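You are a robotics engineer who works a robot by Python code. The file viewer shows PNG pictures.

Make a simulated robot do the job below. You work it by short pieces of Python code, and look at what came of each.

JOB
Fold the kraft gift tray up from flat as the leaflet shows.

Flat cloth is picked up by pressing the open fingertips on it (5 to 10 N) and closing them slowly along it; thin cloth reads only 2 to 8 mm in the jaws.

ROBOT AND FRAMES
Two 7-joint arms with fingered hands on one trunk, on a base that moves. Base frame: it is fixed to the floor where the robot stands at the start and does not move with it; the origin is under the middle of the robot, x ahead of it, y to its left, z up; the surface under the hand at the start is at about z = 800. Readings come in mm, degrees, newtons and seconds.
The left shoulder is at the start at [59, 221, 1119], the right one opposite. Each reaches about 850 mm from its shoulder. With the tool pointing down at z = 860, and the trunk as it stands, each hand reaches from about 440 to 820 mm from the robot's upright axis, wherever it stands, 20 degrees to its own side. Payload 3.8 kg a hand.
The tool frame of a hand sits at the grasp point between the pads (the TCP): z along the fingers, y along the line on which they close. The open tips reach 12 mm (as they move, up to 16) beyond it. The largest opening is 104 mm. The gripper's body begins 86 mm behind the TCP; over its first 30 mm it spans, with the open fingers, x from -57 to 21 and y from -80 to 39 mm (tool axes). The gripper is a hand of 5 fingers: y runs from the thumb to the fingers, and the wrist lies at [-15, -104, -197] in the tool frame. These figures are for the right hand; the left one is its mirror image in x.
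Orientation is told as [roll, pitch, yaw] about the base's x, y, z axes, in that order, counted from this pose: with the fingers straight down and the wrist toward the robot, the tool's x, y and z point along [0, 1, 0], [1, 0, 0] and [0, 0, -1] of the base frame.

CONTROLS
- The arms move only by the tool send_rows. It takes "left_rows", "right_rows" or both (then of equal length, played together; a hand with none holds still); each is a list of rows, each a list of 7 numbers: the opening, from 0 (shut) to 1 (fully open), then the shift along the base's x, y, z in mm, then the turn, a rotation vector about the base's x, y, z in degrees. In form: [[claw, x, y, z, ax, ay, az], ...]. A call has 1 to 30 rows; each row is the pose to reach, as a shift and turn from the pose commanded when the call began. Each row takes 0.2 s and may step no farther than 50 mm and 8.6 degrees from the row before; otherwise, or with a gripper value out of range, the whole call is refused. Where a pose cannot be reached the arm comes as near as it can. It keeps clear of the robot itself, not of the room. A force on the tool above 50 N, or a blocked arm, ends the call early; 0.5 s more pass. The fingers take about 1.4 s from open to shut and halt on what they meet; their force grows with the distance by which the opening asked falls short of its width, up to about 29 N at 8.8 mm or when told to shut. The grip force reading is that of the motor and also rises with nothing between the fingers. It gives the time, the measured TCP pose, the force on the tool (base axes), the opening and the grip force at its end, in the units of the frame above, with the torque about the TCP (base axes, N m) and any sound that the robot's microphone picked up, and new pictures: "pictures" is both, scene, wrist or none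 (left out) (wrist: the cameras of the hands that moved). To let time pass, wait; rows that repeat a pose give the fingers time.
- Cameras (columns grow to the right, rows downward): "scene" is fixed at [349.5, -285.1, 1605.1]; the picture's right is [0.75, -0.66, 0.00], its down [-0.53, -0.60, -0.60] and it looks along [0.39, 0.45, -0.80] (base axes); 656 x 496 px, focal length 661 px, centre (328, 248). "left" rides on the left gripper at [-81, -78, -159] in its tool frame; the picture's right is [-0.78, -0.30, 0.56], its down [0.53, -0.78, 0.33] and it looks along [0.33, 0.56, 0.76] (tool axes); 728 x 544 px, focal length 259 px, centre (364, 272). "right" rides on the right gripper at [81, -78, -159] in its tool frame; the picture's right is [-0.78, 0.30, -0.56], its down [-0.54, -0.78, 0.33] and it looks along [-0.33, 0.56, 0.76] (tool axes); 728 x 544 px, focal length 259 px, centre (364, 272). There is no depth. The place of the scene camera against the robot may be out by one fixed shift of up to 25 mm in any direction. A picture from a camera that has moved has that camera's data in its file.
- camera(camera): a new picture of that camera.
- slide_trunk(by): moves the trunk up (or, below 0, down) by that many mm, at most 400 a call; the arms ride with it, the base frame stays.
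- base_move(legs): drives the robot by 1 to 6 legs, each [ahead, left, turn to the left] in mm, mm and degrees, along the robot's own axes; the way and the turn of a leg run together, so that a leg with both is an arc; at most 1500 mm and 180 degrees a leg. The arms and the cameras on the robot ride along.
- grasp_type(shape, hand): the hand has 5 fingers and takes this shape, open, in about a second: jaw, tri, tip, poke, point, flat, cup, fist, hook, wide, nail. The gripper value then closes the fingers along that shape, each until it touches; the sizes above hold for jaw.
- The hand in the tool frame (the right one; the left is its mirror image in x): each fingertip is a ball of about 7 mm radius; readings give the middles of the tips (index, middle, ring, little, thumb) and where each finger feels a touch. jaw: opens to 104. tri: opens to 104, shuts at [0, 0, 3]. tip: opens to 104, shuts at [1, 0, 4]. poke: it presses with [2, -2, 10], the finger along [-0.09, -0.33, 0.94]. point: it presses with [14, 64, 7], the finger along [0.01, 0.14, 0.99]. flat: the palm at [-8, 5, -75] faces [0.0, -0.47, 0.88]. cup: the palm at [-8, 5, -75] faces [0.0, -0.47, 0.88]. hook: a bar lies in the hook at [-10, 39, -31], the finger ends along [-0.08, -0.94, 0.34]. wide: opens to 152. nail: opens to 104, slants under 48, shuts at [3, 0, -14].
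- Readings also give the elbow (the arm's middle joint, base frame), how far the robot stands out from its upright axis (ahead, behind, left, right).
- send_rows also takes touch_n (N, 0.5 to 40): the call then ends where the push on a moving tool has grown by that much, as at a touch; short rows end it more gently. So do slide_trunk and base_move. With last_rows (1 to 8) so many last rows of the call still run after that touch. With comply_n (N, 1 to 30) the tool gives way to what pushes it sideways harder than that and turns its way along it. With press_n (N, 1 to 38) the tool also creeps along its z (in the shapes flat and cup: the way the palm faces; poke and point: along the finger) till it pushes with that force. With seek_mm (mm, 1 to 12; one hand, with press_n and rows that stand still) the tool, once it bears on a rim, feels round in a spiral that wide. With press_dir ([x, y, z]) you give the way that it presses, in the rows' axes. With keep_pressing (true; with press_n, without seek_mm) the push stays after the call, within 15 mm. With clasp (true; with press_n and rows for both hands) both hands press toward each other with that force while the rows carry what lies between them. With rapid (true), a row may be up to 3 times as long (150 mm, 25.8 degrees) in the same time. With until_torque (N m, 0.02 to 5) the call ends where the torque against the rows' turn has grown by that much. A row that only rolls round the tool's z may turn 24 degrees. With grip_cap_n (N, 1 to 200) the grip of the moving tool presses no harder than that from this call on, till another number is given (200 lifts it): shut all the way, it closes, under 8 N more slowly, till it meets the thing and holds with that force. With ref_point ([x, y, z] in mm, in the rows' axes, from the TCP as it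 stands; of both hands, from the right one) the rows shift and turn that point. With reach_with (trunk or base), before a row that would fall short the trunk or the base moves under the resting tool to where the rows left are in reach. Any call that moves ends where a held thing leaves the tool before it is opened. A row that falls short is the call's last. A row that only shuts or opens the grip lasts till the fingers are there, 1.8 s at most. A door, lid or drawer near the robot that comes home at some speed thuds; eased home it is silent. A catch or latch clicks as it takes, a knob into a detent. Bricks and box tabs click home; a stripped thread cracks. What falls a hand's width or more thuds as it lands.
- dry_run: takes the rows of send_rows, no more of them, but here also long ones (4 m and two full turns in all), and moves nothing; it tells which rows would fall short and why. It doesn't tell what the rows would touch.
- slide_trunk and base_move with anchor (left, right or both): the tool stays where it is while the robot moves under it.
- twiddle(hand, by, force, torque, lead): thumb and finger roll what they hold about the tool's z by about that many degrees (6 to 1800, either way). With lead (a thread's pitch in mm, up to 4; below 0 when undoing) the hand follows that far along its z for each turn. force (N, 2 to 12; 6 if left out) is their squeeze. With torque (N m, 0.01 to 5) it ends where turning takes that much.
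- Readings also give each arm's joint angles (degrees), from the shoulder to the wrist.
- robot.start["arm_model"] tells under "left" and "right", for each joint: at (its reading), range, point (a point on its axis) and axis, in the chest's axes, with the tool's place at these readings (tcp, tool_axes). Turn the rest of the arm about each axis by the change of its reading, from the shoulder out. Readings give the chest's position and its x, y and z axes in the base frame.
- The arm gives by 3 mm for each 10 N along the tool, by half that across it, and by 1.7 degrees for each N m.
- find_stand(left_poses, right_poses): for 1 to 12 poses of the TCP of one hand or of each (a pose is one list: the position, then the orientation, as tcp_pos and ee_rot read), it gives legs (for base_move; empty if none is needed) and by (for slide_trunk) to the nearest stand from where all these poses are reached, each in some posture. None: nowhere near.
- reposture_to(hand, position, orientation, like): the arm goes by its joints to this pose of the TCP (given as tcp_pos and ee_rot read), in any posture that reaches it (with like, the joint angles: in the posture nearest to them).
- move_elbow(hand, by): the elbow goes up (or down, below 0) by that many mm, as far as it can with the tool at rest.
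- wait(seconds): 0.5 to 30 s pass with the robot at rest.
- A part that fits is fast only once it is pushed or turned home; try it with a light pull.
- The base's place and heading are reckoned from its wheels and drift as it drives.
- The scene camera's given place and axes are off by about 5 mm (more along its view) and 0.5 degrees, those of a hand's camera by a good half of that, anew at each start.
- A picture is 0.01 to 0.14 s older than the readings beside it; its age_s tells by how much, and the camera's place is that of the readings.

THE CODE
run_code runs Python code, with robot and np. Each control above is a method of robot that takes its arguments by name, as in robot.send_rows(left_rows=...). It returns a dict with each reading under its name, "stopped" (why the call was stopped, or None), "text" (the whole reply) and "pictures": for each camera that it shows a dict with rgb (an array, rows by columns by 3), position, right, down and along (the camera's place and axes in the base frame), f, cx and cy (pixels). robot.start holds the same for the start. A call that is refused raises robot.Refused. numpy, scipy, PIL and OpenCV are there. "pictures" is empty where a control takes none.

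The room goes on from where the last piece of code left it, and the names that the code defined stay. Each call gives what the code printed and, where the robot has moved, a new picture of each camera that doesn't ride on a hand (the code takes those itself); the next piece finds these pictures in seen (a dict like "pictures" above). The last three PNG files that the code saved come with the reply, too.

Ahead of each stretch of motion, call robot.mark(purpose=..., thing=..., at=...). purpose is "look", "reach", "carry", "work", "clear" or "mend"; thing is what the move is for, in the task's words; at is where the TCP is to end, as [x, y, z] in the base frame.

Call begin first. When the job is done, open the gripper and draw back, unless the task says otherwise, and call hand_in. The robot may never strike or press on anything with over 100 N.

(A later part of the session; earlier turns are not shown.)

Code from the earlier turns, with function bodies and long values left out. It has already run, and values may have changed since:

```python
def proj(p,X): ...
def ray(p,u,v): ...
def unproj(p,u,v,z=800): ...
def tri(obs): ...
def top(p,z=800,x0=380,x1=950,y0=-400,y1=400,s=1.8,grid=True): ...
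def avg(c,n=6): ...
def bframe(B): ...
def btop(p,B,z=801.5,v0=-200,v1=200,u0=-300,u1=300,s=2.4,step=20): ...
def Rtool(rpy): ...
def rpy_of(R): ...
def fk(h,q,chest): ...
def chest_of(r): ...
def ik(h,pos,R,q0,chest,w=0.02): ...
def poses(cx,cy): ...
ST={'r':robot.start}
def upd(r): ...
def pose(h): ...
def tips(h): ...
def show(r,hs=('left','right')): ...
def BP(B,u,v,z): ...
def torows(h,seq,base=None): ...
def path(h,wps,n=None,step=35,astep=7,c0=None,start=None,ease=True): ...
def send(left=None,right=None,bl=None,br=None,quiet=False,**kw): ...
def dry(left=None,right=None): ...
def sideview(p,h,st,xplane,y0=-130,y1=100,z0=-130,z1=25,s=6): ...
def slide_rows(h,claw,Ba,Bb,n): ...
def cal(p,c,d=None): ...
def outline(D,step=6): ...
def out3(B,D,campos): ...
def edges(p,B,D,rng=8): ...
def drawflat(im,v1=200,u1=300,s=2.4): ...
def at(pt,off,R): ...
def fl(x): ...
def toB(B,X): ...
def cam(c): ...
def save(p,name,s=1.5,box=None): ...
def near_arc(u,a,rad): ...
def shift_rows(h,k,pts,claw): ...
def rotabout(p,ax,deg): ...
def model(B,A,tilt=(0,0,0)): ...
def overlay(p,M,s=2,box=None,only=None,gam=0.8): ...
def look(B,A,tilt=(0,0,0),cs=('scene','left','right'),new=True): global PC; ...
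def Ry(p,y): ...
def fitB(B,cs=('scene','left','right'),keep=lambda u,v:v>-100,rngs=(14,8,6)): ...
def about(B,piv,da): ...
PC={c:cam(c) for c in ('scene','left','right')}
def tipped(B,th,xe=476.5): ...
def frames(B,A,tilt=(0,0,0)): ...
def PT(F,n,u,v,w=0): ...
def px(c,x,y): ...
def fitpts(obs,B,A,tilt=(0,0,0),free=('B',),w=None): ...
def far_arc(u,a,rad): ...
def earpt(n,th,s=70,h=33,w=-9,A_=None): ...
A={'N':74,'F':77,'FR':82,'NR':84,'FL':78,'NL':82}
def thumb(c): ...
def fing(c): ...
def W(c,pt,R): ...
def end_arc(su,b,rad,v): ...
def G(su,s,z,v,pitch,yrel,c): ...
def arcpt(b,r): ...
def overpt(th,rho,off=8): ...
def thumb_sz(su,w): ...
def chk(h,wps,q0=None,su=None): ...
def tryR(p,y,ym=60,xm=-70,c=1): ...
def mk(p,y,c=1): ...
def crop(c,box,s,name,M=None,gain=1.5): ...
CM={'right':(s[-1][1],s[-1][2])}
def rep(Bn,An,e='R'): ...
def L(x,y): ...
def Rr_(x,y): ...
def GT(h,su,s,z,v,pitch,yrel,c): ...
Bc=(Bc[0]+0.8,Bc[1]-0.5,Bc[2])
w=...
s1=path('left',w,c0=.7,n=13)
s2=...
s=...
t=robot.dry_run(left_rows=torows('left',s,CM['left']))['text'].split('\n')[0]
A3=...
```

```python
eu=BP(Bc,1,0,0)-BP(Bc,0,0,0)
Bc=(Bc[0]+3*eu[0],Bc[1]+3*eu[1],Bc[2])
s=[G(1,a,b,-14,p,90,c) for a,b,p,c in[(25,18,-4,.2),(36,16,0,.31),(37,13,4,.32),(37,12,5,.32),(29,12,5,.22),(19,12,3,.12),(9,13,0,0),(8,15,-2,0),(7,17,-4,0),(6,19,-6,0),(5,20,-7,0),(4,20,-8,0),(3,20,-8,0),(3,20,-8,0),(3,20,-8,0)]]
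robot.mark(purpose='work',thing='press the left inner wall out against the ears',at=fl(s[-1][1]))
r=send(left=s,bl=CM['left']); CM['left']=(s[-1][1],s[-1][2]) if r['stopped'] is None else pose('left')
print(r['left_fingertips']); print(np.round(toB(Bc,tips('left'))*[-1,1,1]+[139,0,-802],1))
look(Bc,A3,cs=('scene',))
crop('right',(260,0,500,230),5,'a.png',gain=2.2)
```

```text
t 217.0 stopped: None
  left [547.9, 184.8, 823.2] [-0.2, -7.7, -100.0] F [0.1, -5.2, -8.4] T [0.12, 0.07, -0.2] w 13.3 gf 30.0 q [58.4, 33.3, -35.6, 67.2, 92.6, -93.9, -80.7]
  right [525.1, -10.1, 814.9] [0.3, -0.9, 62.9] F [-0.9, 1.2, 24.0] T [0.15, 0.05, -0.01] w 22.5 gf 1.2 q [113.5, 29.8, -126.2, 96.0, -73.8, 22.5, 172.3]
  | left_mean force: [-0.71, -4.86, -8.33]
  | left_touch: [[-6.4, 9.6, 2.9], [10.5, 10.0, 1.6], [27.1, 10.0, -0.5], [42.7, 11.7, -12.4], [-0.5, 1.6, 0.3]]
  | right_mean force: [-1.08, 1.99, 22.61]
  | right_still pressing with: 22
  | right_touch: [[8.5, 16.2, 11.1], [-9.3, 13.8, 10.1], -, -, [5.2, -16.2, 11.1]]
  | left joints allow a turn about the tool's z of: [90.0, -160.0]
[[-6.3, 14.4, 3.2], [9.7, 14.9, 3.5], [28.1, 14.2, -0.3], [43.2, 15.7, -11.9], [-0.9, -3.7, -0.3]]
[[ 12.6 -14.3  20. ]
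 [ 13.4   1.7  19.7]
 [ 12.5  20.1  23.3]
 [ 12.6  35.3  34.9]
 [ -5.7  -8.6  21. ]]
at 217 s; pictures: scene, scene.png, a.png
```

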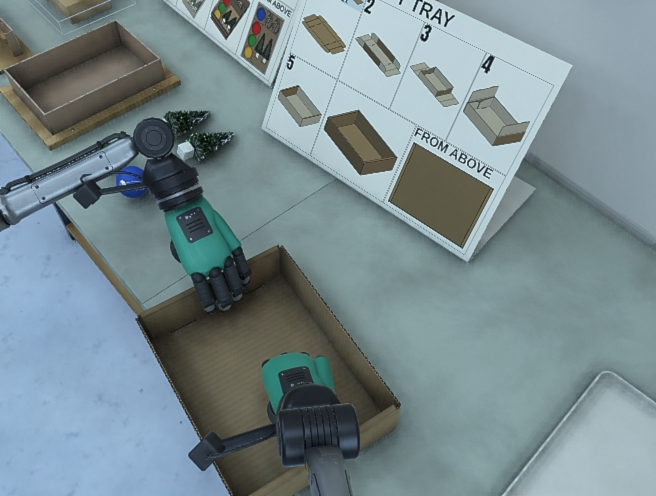

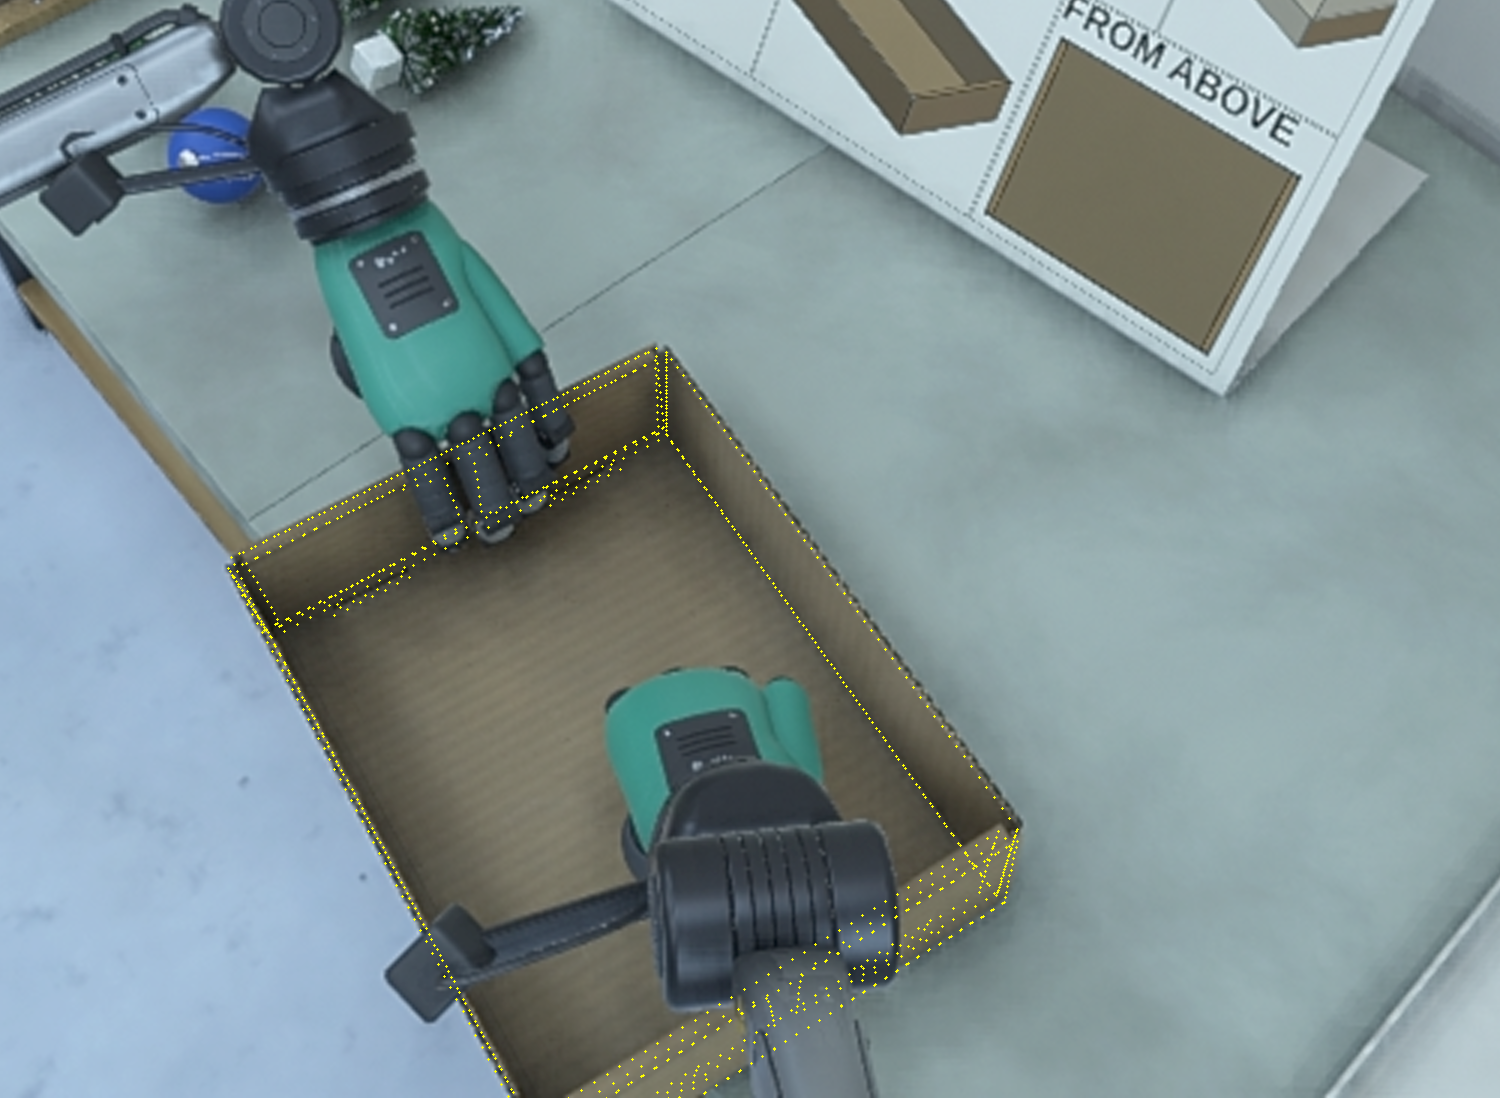

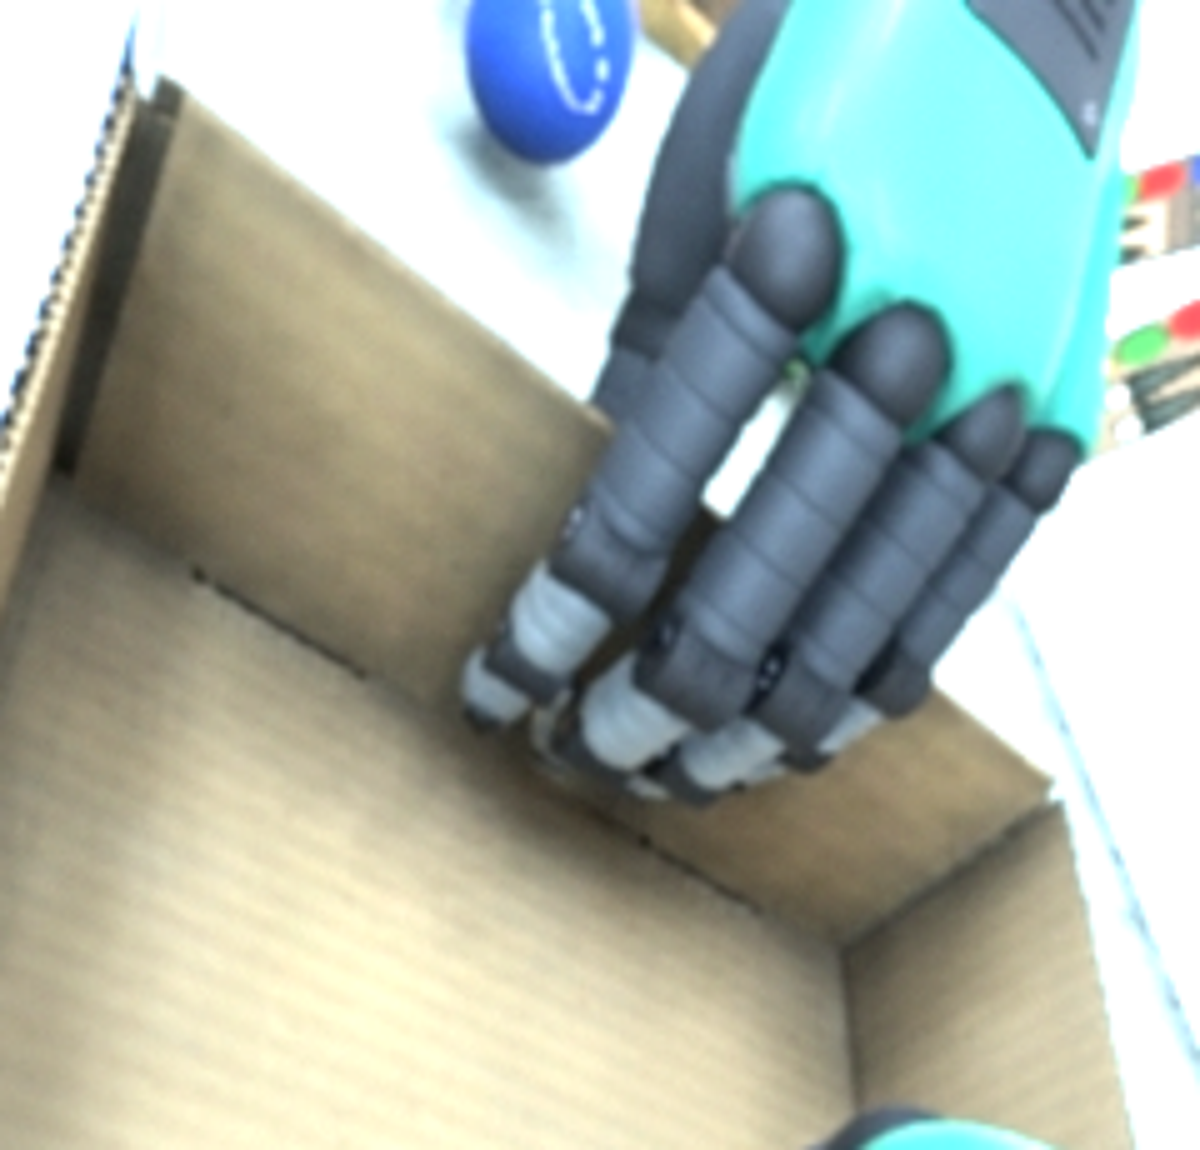

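```python
pr,Rr=pose('right'); br=(pr-np.array([0,0,13.]),Rr)
p,R=pose('left'); print(np.round(toB(Bc,[p+R@np.array(t) for t in ST['r']['left_touch'] if t is not None])*[-1,1,1]+[139,0,-802],1))
def planR(v,pit,yr):
    w=[(.22,BP(Bc,-48,10*np.sign(v),862),Ry(-5,Bc[2]+72+(yr-72)*.2)),GT('right',1,62,98,v,pit*.8,72+(yr-72)*.9,.25),GT('right',1,12,92,v+1,pit,yr,.25),GT('right',1,5,78,v,pit,yr,.25)]
    return w,path('right',w,c0=.22,start=br,step=26)
for v,pit,yr in((76,-30,82),(76,-30,90),(76,-35,75),(76,-25,85),(70,-40,85),(-70,-30,60),(-80,-30,85),(-80,-40,80)):
    w,s=planR(v,pit,yr)
    print(v,pit,yr,len(s),robot.dry_run(right_rows=torows('right',s,br))['text'].split('\n')[0])
    chk('right',w[-1:])
```

```text
[[  7.8 -14.3  19.6]
 [  8.3   2.6  20.9]
 [  8.3  19.2  22.9]
 [  8.6  34.8  34.9]
 [ -0.4  -8.3  21.1]]
76 -30 82 10 every row is in reach
[630. 144. 873.] 0.25 q [ 82.  11. -83.  56. -50.  32. 117.] err 0.0 0.0 elbow [ 337. -249. 1038.] thumb 
76 -30 90 10 every row is in reach
[632. 145. 873.] 0.25 q [ 83.   4. -81.  41. -42.  45. 103.] err 0.0 0.0 elbow [ 340. -215. 1042.] thumb 
76 -35 75 10 every row is in reach
[627. 145. 872.] 0.25 q [ 78.  16. -81.  66. -58.  20. 124.] err 0.0 0.0 elbow [ 328. -271. 1020.] thumb 
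76 -25 85 10 every row is in reach
[630. 144. 875.] 0.25 q [ 86.   8. -87.  50. -49.  38. 117.] err 0.0 0.0 elbow [ 343. -231. 1057.] thumb 
70 -40 85 10 every row is in reach
[625. 147. 870.] 0.25 q [ 73.  10. -71.  53. -43.  36.  99.] err 0.0 0.0 elbow [ 323. -246.  999.] thumb 
-70 -30 60 10 every row is in reach
[478. 169. 873.] 0.25 q [ 129.   -2. -140.  108.  -12.  -39.  148.] err 0.0 0.0 elbow [ 322. -191. 1246.] thumb 
-80 -30 85 10 every row is in reach
[477. 169. 873.] 0.25 q [  99.   22. -111.   97.  -78.    2.  165.] err 0.0 0.0 elbow [ 338. -306. 1110.] thumb 
-80 -40 80 10 every row is in reach
[475. 171. 870.] 0.25 q [ 101.   21. -120.  100.  -67.  -18.  156.] err 0.0 0.0 elbow [ 339. -304. 1116.] thumb
at 217 s; pictures: scene
```

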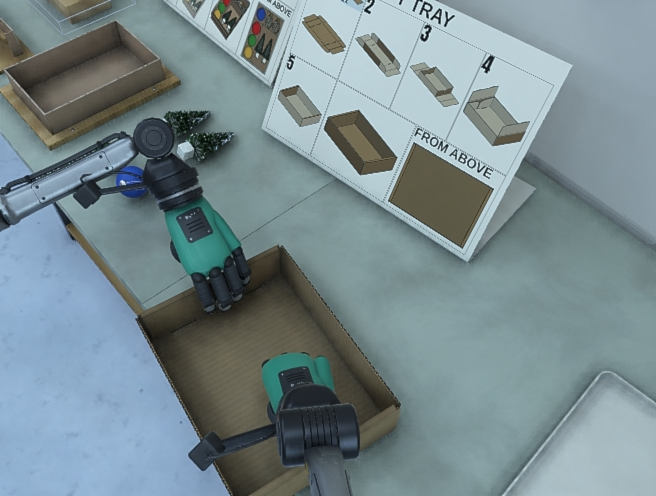

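```python
p0,R0c=CM['left']
s=[(0,p0-eu*3*f-np.array([0,0,10*f]),Ry(-8+11*f,Bc[2]-90)) for f in (.25,.55,.85,1)]
robot.mark(purpose='work',thing='press the left inner wall down, tabs into their slots',at=fl(s[-1][1]))
r=send(left=s,bl=CM['left']); CM['left']=(s[-1][1],s[-1][2]) if r['stopped'] is None else pose('left')
p,R=pose('left'); print(np.round(toB(Bc,[p+R@np.array(t) for t in ST['r']['left_touch'] if t is not None])*[-1,1,1]+[139,0,-802],1))
look(Bc,A3,cs=('scene',))
```

```text
t 218.4 stopped: None
  left [548.0, 184.5, 822.0] [0.1, 2.7, -99.5] F [-2.2, -0.4, 6.8] T [-0.04, 0.04, -0.12] w 11.7 gf 29.4 q [60.1, 33.7, -39.9, 72.7, 84.9, -93.0, -74.8]
  right [523.5, -10.2, 813.6] [0.1, -0.5, 62.8] F [1.3, 1.7, 21.2] T [0.01, 0.1, -0.04] w 22.4 gf 1.3 q [113.5, 29.6, -126.4, 95.8, -73.9, 22.6, 172.3]
  | left_touch: [[-6.2, 9.9, 2.7], [12.2, 9.9, 3.2], [26.5, 9.2, -1.2], [42.6, 7.4, -12.6], [-0.4, -0.2, 0.0]]
  | right_still pressing with: 22
  | right_touch: [[8.4, 17.3, 10.6], [-8.5, 15.8, 10.8], -, -, [5.3, -15.4, 10.9]]
  | left joints allow a turn about the tool's z of: [100.0, -160.0]
[[  8.  -13.9  16.8]
 [  8.1   4.5  16.4]
 [  7.7  18.8  20.8]
 [  6.5  34.9  32.3]
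 [ -1.9  -8.   20. ]]
at 218 s; pictures: scene, scene.png
```

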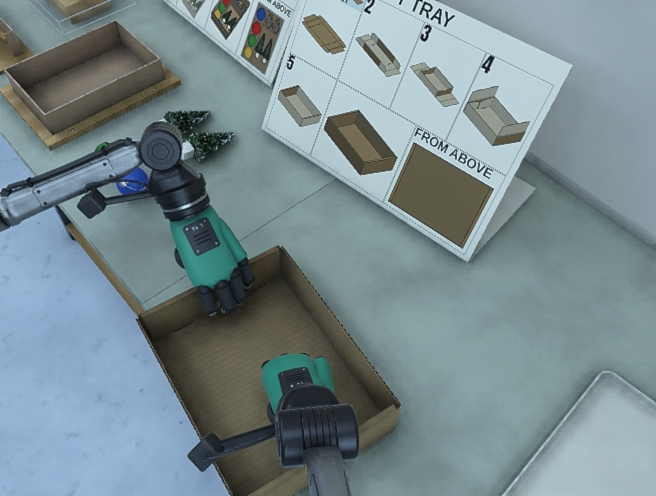

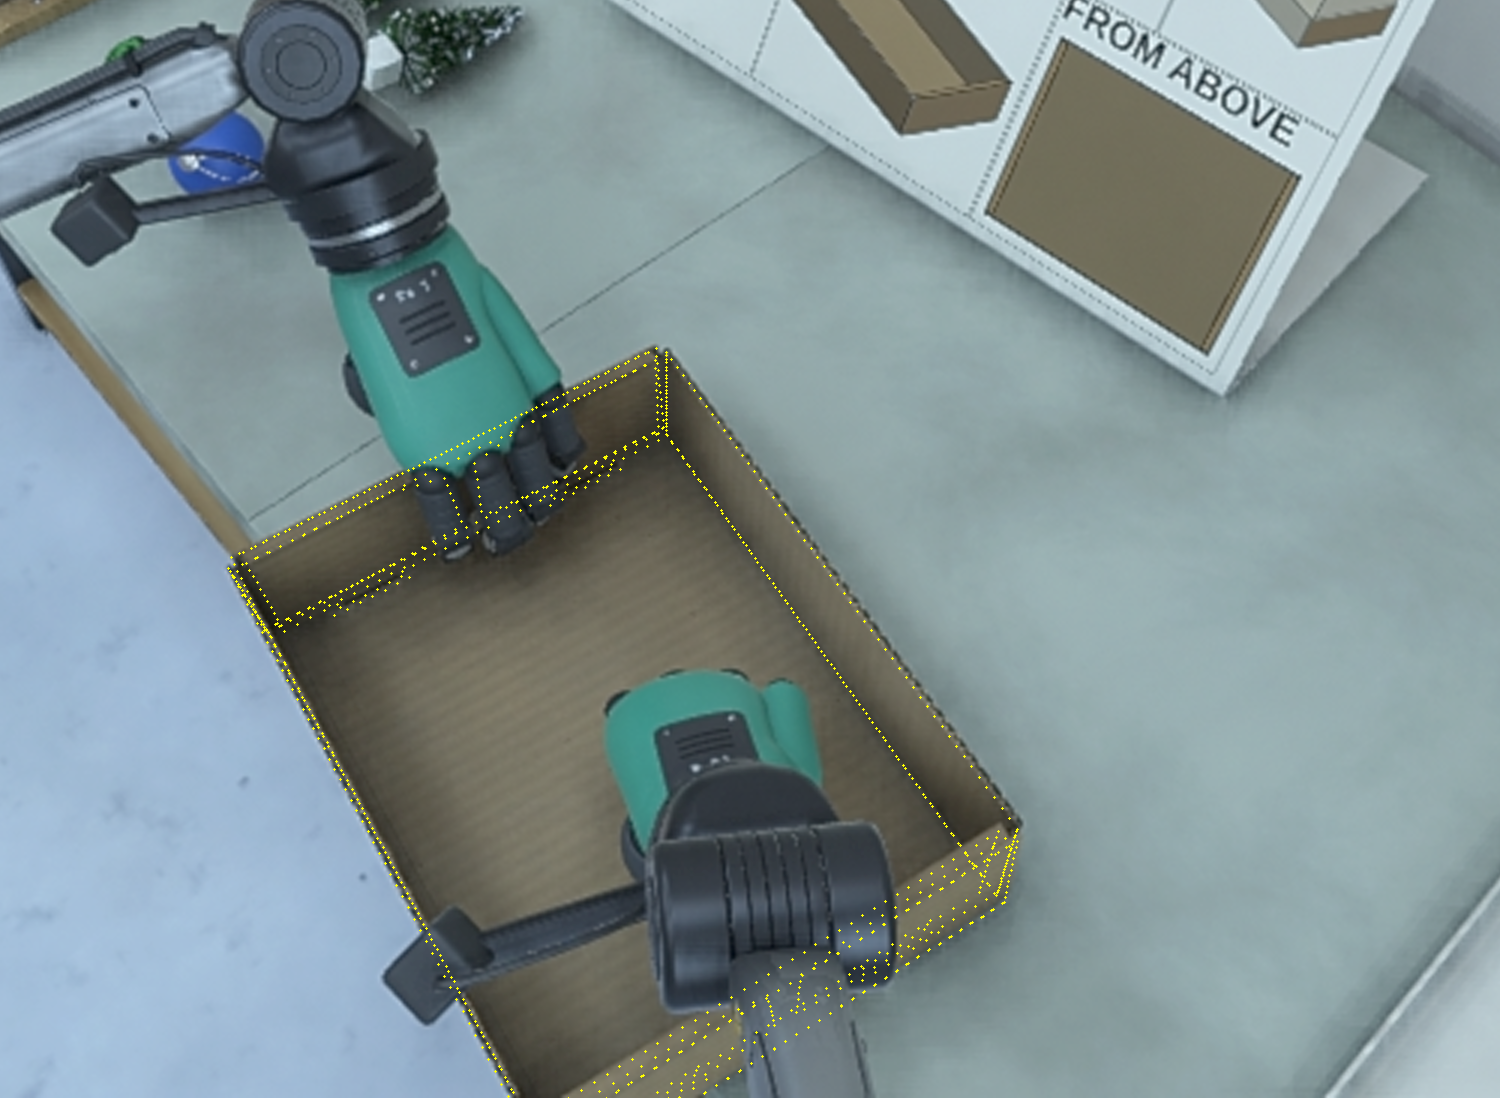

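```python
pr,Rr=pose('right'); br=(pr-np.array([0,0,13.]),Rr)
w,s=planR(76,-30,83)
s=[(.22,p_,R_) for c_,p_,R_ in s[:4]]+[(.25,p_,R_) for c_,p_,R_ in s[4:]]
t=robot.dry_run(right_rows=torows('right',s,br))['text'].split('\n')[0]; print(t)
if 'every row' in t:
    robot.mark(purpose='reach',thing='top of the left inner wall',at=fl(s[-1][1]))
    r=send(right=s,br=br)
    print(np.round(toB(Bc,tips('right'))*[-1,1,1]+[139,0,-802],1))
    p,R=pose('left'); print(np.round(toB(Bc,[p+R@np.array(t) for t in ST['r']['left_touch'] if t is not None])*[-1,1,1]+[139,0,-802],1))
    look(Bc,A3,cs=('right',))
    PC['right']=cal(avg('right',6),'right')
    crop('right',(40,140,420,390),4,'a.png',gain=2.2)
```

```text
every row is in reach
t 221.7 stopped: None
  left [550.4, 183.6, 821.2] [0.0, 2.7, -99.5] F [-2.1, 0.3, 8.8] T [-0.06, 0.08, -0.11] w 11.3 gf 28.8 q [60.2, 33.7, -39.9, 72.7, 84.9, -93.1, -74.6]
  right [629.3, 141.3, 872.7] [0.3, -29.6, 73.9] F [0.6, 0.5, 0.1] T [-0.02, 0.02, 0.03] w 24.8 gf 0.0 q [83.7, 11.2, -85.3, 55.0, -46.0, 32.8, 114.3]
  | left_touch: [[-6.7, 9.3, 4.2], [10.4, 9.3, 1.9], [27.3, 8.3, -0.9], [43.2, 7.8, -11.7], [0.2, -0.2, 0.5]]
  | right joints allow a turn about the tool's z of: [50.0, -20.0]
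[[  8.1  75.4  76.9]
 [ 10.7  92.5  77. ]
 [ 14.5 108.4  80.5]
 [ 19.6 123.1  91.8]
 [ 44.4  77.4  57.6]]
[[  7.8 -11.9  14.6]
 [  8.1   5.2  16.9]
 [  7.3  22.2  19.7]
 [  7.4  38.1  30.5]
 [ -1.4  -4.9  18.7]]
at 222 s; pictures: scene, right.png, a.png
```

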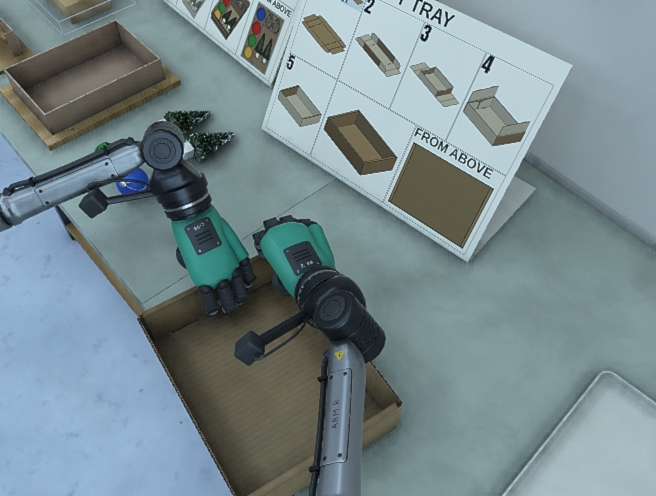

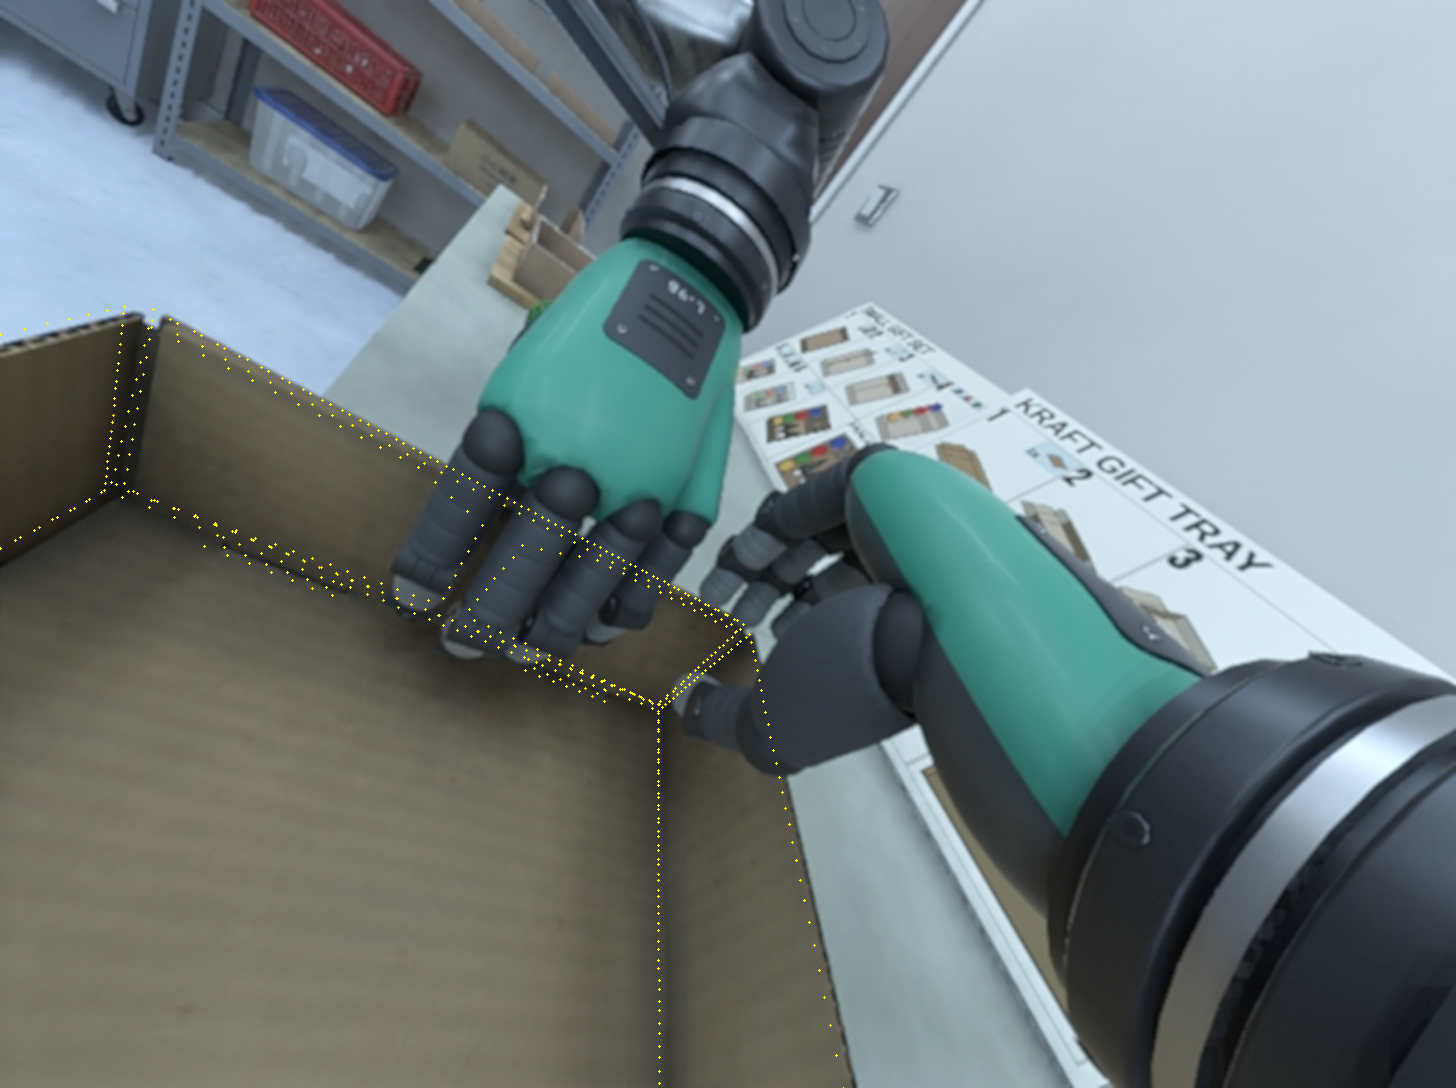

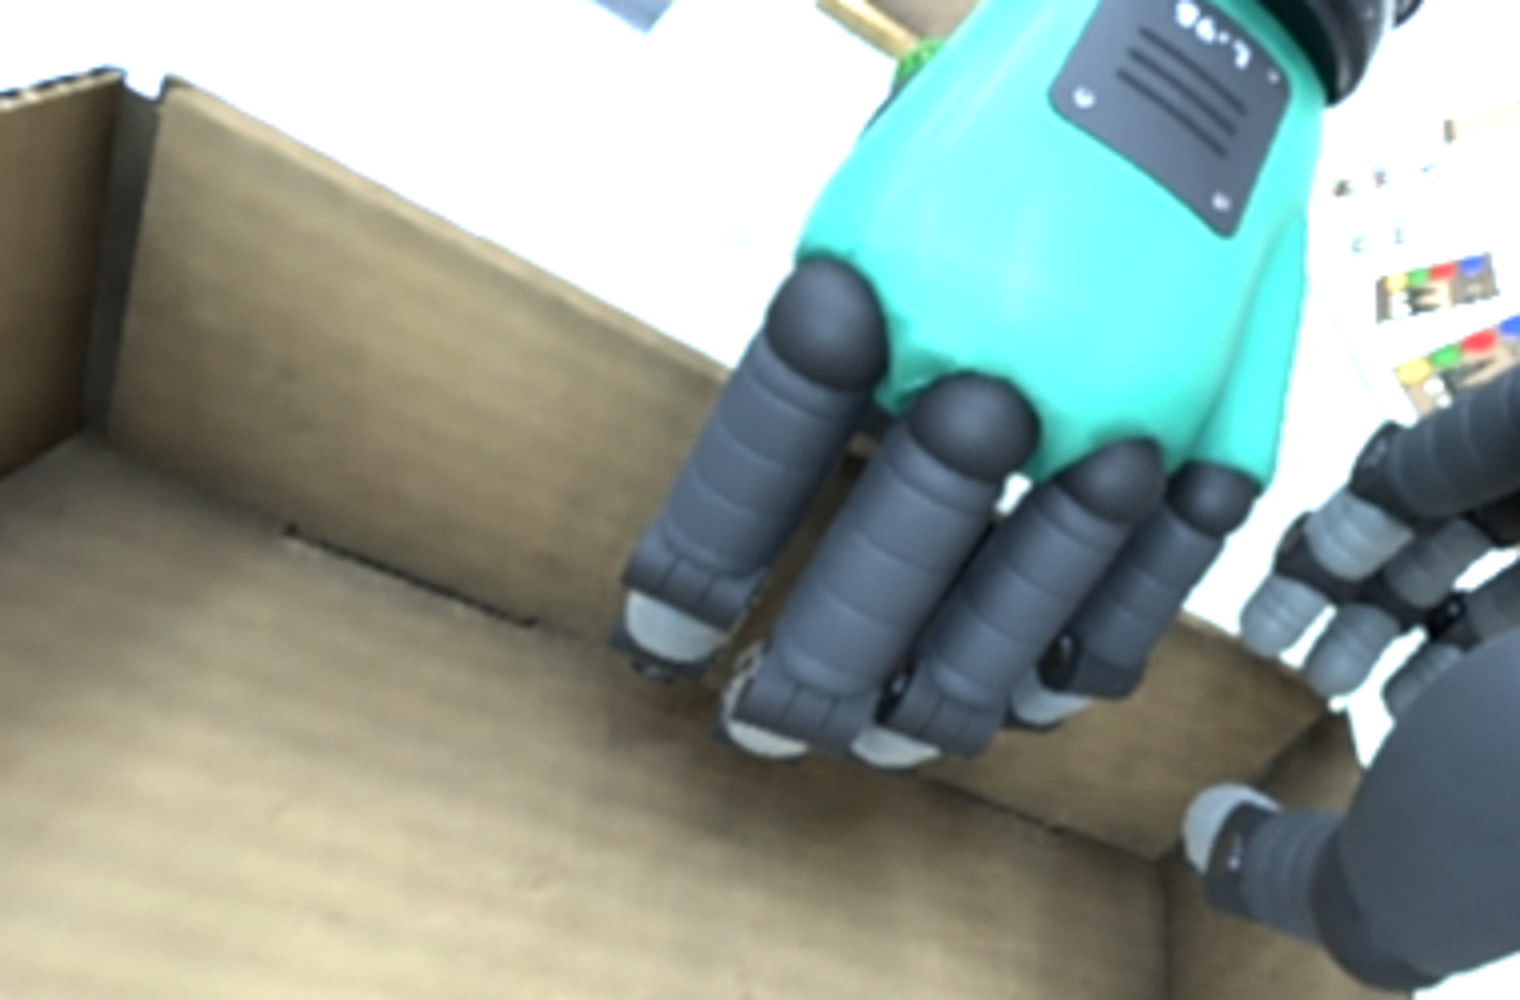

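```python
d=3*eu
robot.mark(purpose='work',thing='press the top of the left inner wall down, tabs into their slots',at=fl(pose('right')[0]+d+[0,0,-7]))
r=upd(robot.send_rows(right_rows=[[.25,d[0],d[1],-2,0,0,0],[.25,d[0],d[1],-4,0,0,0],[.25,d[0],d[1],-4,0,0,0]],press_n=17,press_dir=[0,0,-1])); show(r)
print(np.round(toB(Bc,tips('right'))*[-1,1,1]+[139,0,-802],1))
PC['right']=cal(avg('right',6),'right')
crop('right',(40,140,420,390),4,'a.png',gain=2.2)
```

```text
t 222.9 stopped: None
  left [550.5, 184.8, 821.6] [0.1, 2.8, -99.4] F [1.2, 1.5, 7.3] T [-0.04, 0.07, -0.03] w 11.1 gf 29.1 q [60.2, 33.7, -39.8, 72.5, 84.8, -92.9, -74.7]
  right [629.6, 143.8, 862.9] [0.4, -30.6, 73.7] F [-0.5, -2.8, 14.2] T [0.37, -0.02, -0.01] w 25.9 gf 0.1 q [81.8, 9.9, -83.7, 52.8, -45.2, 33.1, 111.2]
  | left_touch: [[-6.1, 9.6, 4.4], [11.6, 8.2, 1.7], [26.8, 7.8, -1.6], [43.1, 5.5, -12.2], [0.3, -0.6, 1.5]]
  | right_touch: [[7.6, 24.3, 9.2], [-8.5, 22.3, 10.2], -, -, -]
  | right joints allow a turn about the tool's z of: [50.0, -20.0]
[[  1.8  77.1  69.2]
 [  8.4  92.4  67.5]
 [ 12.3 108.3  70.9]
 [ 17.5 123.   82.2]
 [ 41.6  77.3  47.6]]
at 223 s; pictures: scene, a.png
```

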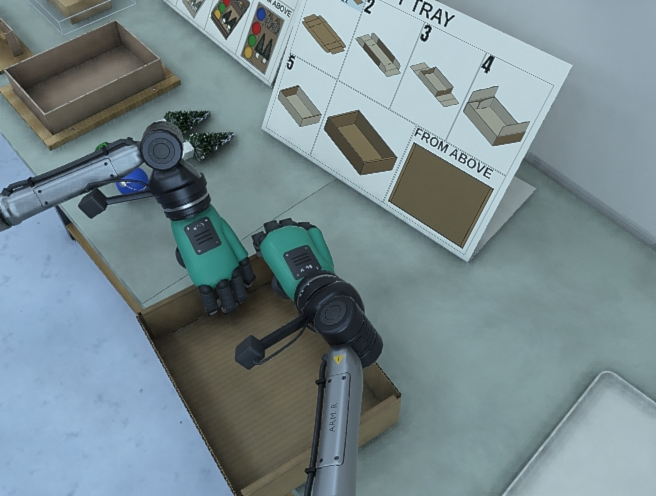

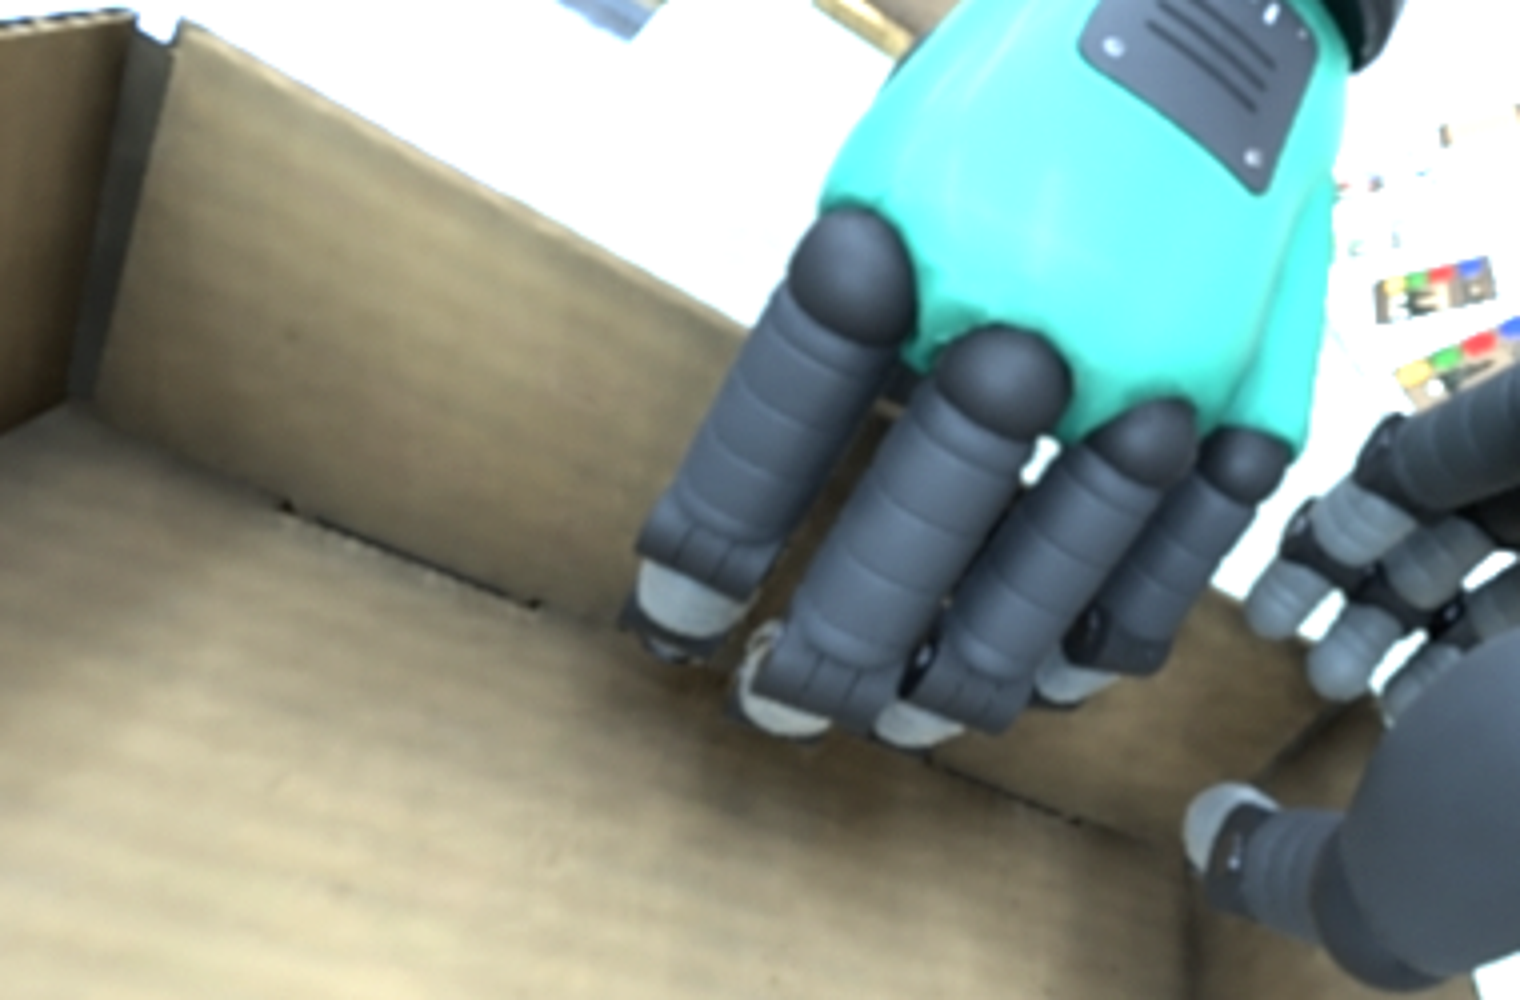

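```python
r=upd(robot.wait(seconds=0.5)); show(r)
look(Bc,A3)
for h in ('left','right'):
    p,R=pose(h); print(np.round(toB(Bc,[p+R@np.array(t) for t in ST['r'][h+'_touch'] if t is not None])*[-1,1,1]+[139,0,-802],1))
```

```text
t 223.4 stopped: None
  left [550.5, 184.6, 821.5] [0.1, 2.8, -99.3] F [0.2, 0.8, 6.9] T [-0.02, 0.07, -0.06] w 11.4 gf 29.1 q [60.2, 33.7, -39.9, 72.5, 84.8, -92.9, -74.7]
  right [629.8, 144.0, 863.4] [0.4, -30.6, 73.6] F [0.3, -3.3, 14.9] T [0.42, 0.03, -0.03] w 24.9 gf 0.1 q [81.8, 9.9, -83.7, 52.8, -45.2, 33.0, 111.2]
  | left_mean force: [0.6, 1.43, 7.17]
  | left_touch: [[-6.5, 8.1, 4.1], [11.3, 7.7, 2.3], [27.0, 8.0, -0.2], [43.4, 6.1, -10.9], [-0.1, -1.1, 0.8]]
  | right_mean force: [-0.27, -2.82, 14.61]
  | right_touch: [[7.9, 22.8, 11.0], [-7.0, 20.6, 10.6], -, -, -]
[[  5.7 -11.7  15. ]
 [  5.4   6.1  16.8]
 [  5.9  21.8  19.4]
 [  4.5  38.2  30.2]
 [ -3.3  -5.3  18.8]]
[[-0.7 74.9 63.6]
 [ 3.2 89.4 62.7]]
at 223 s; pictures: scene, scene.png, left.png, right.png
```

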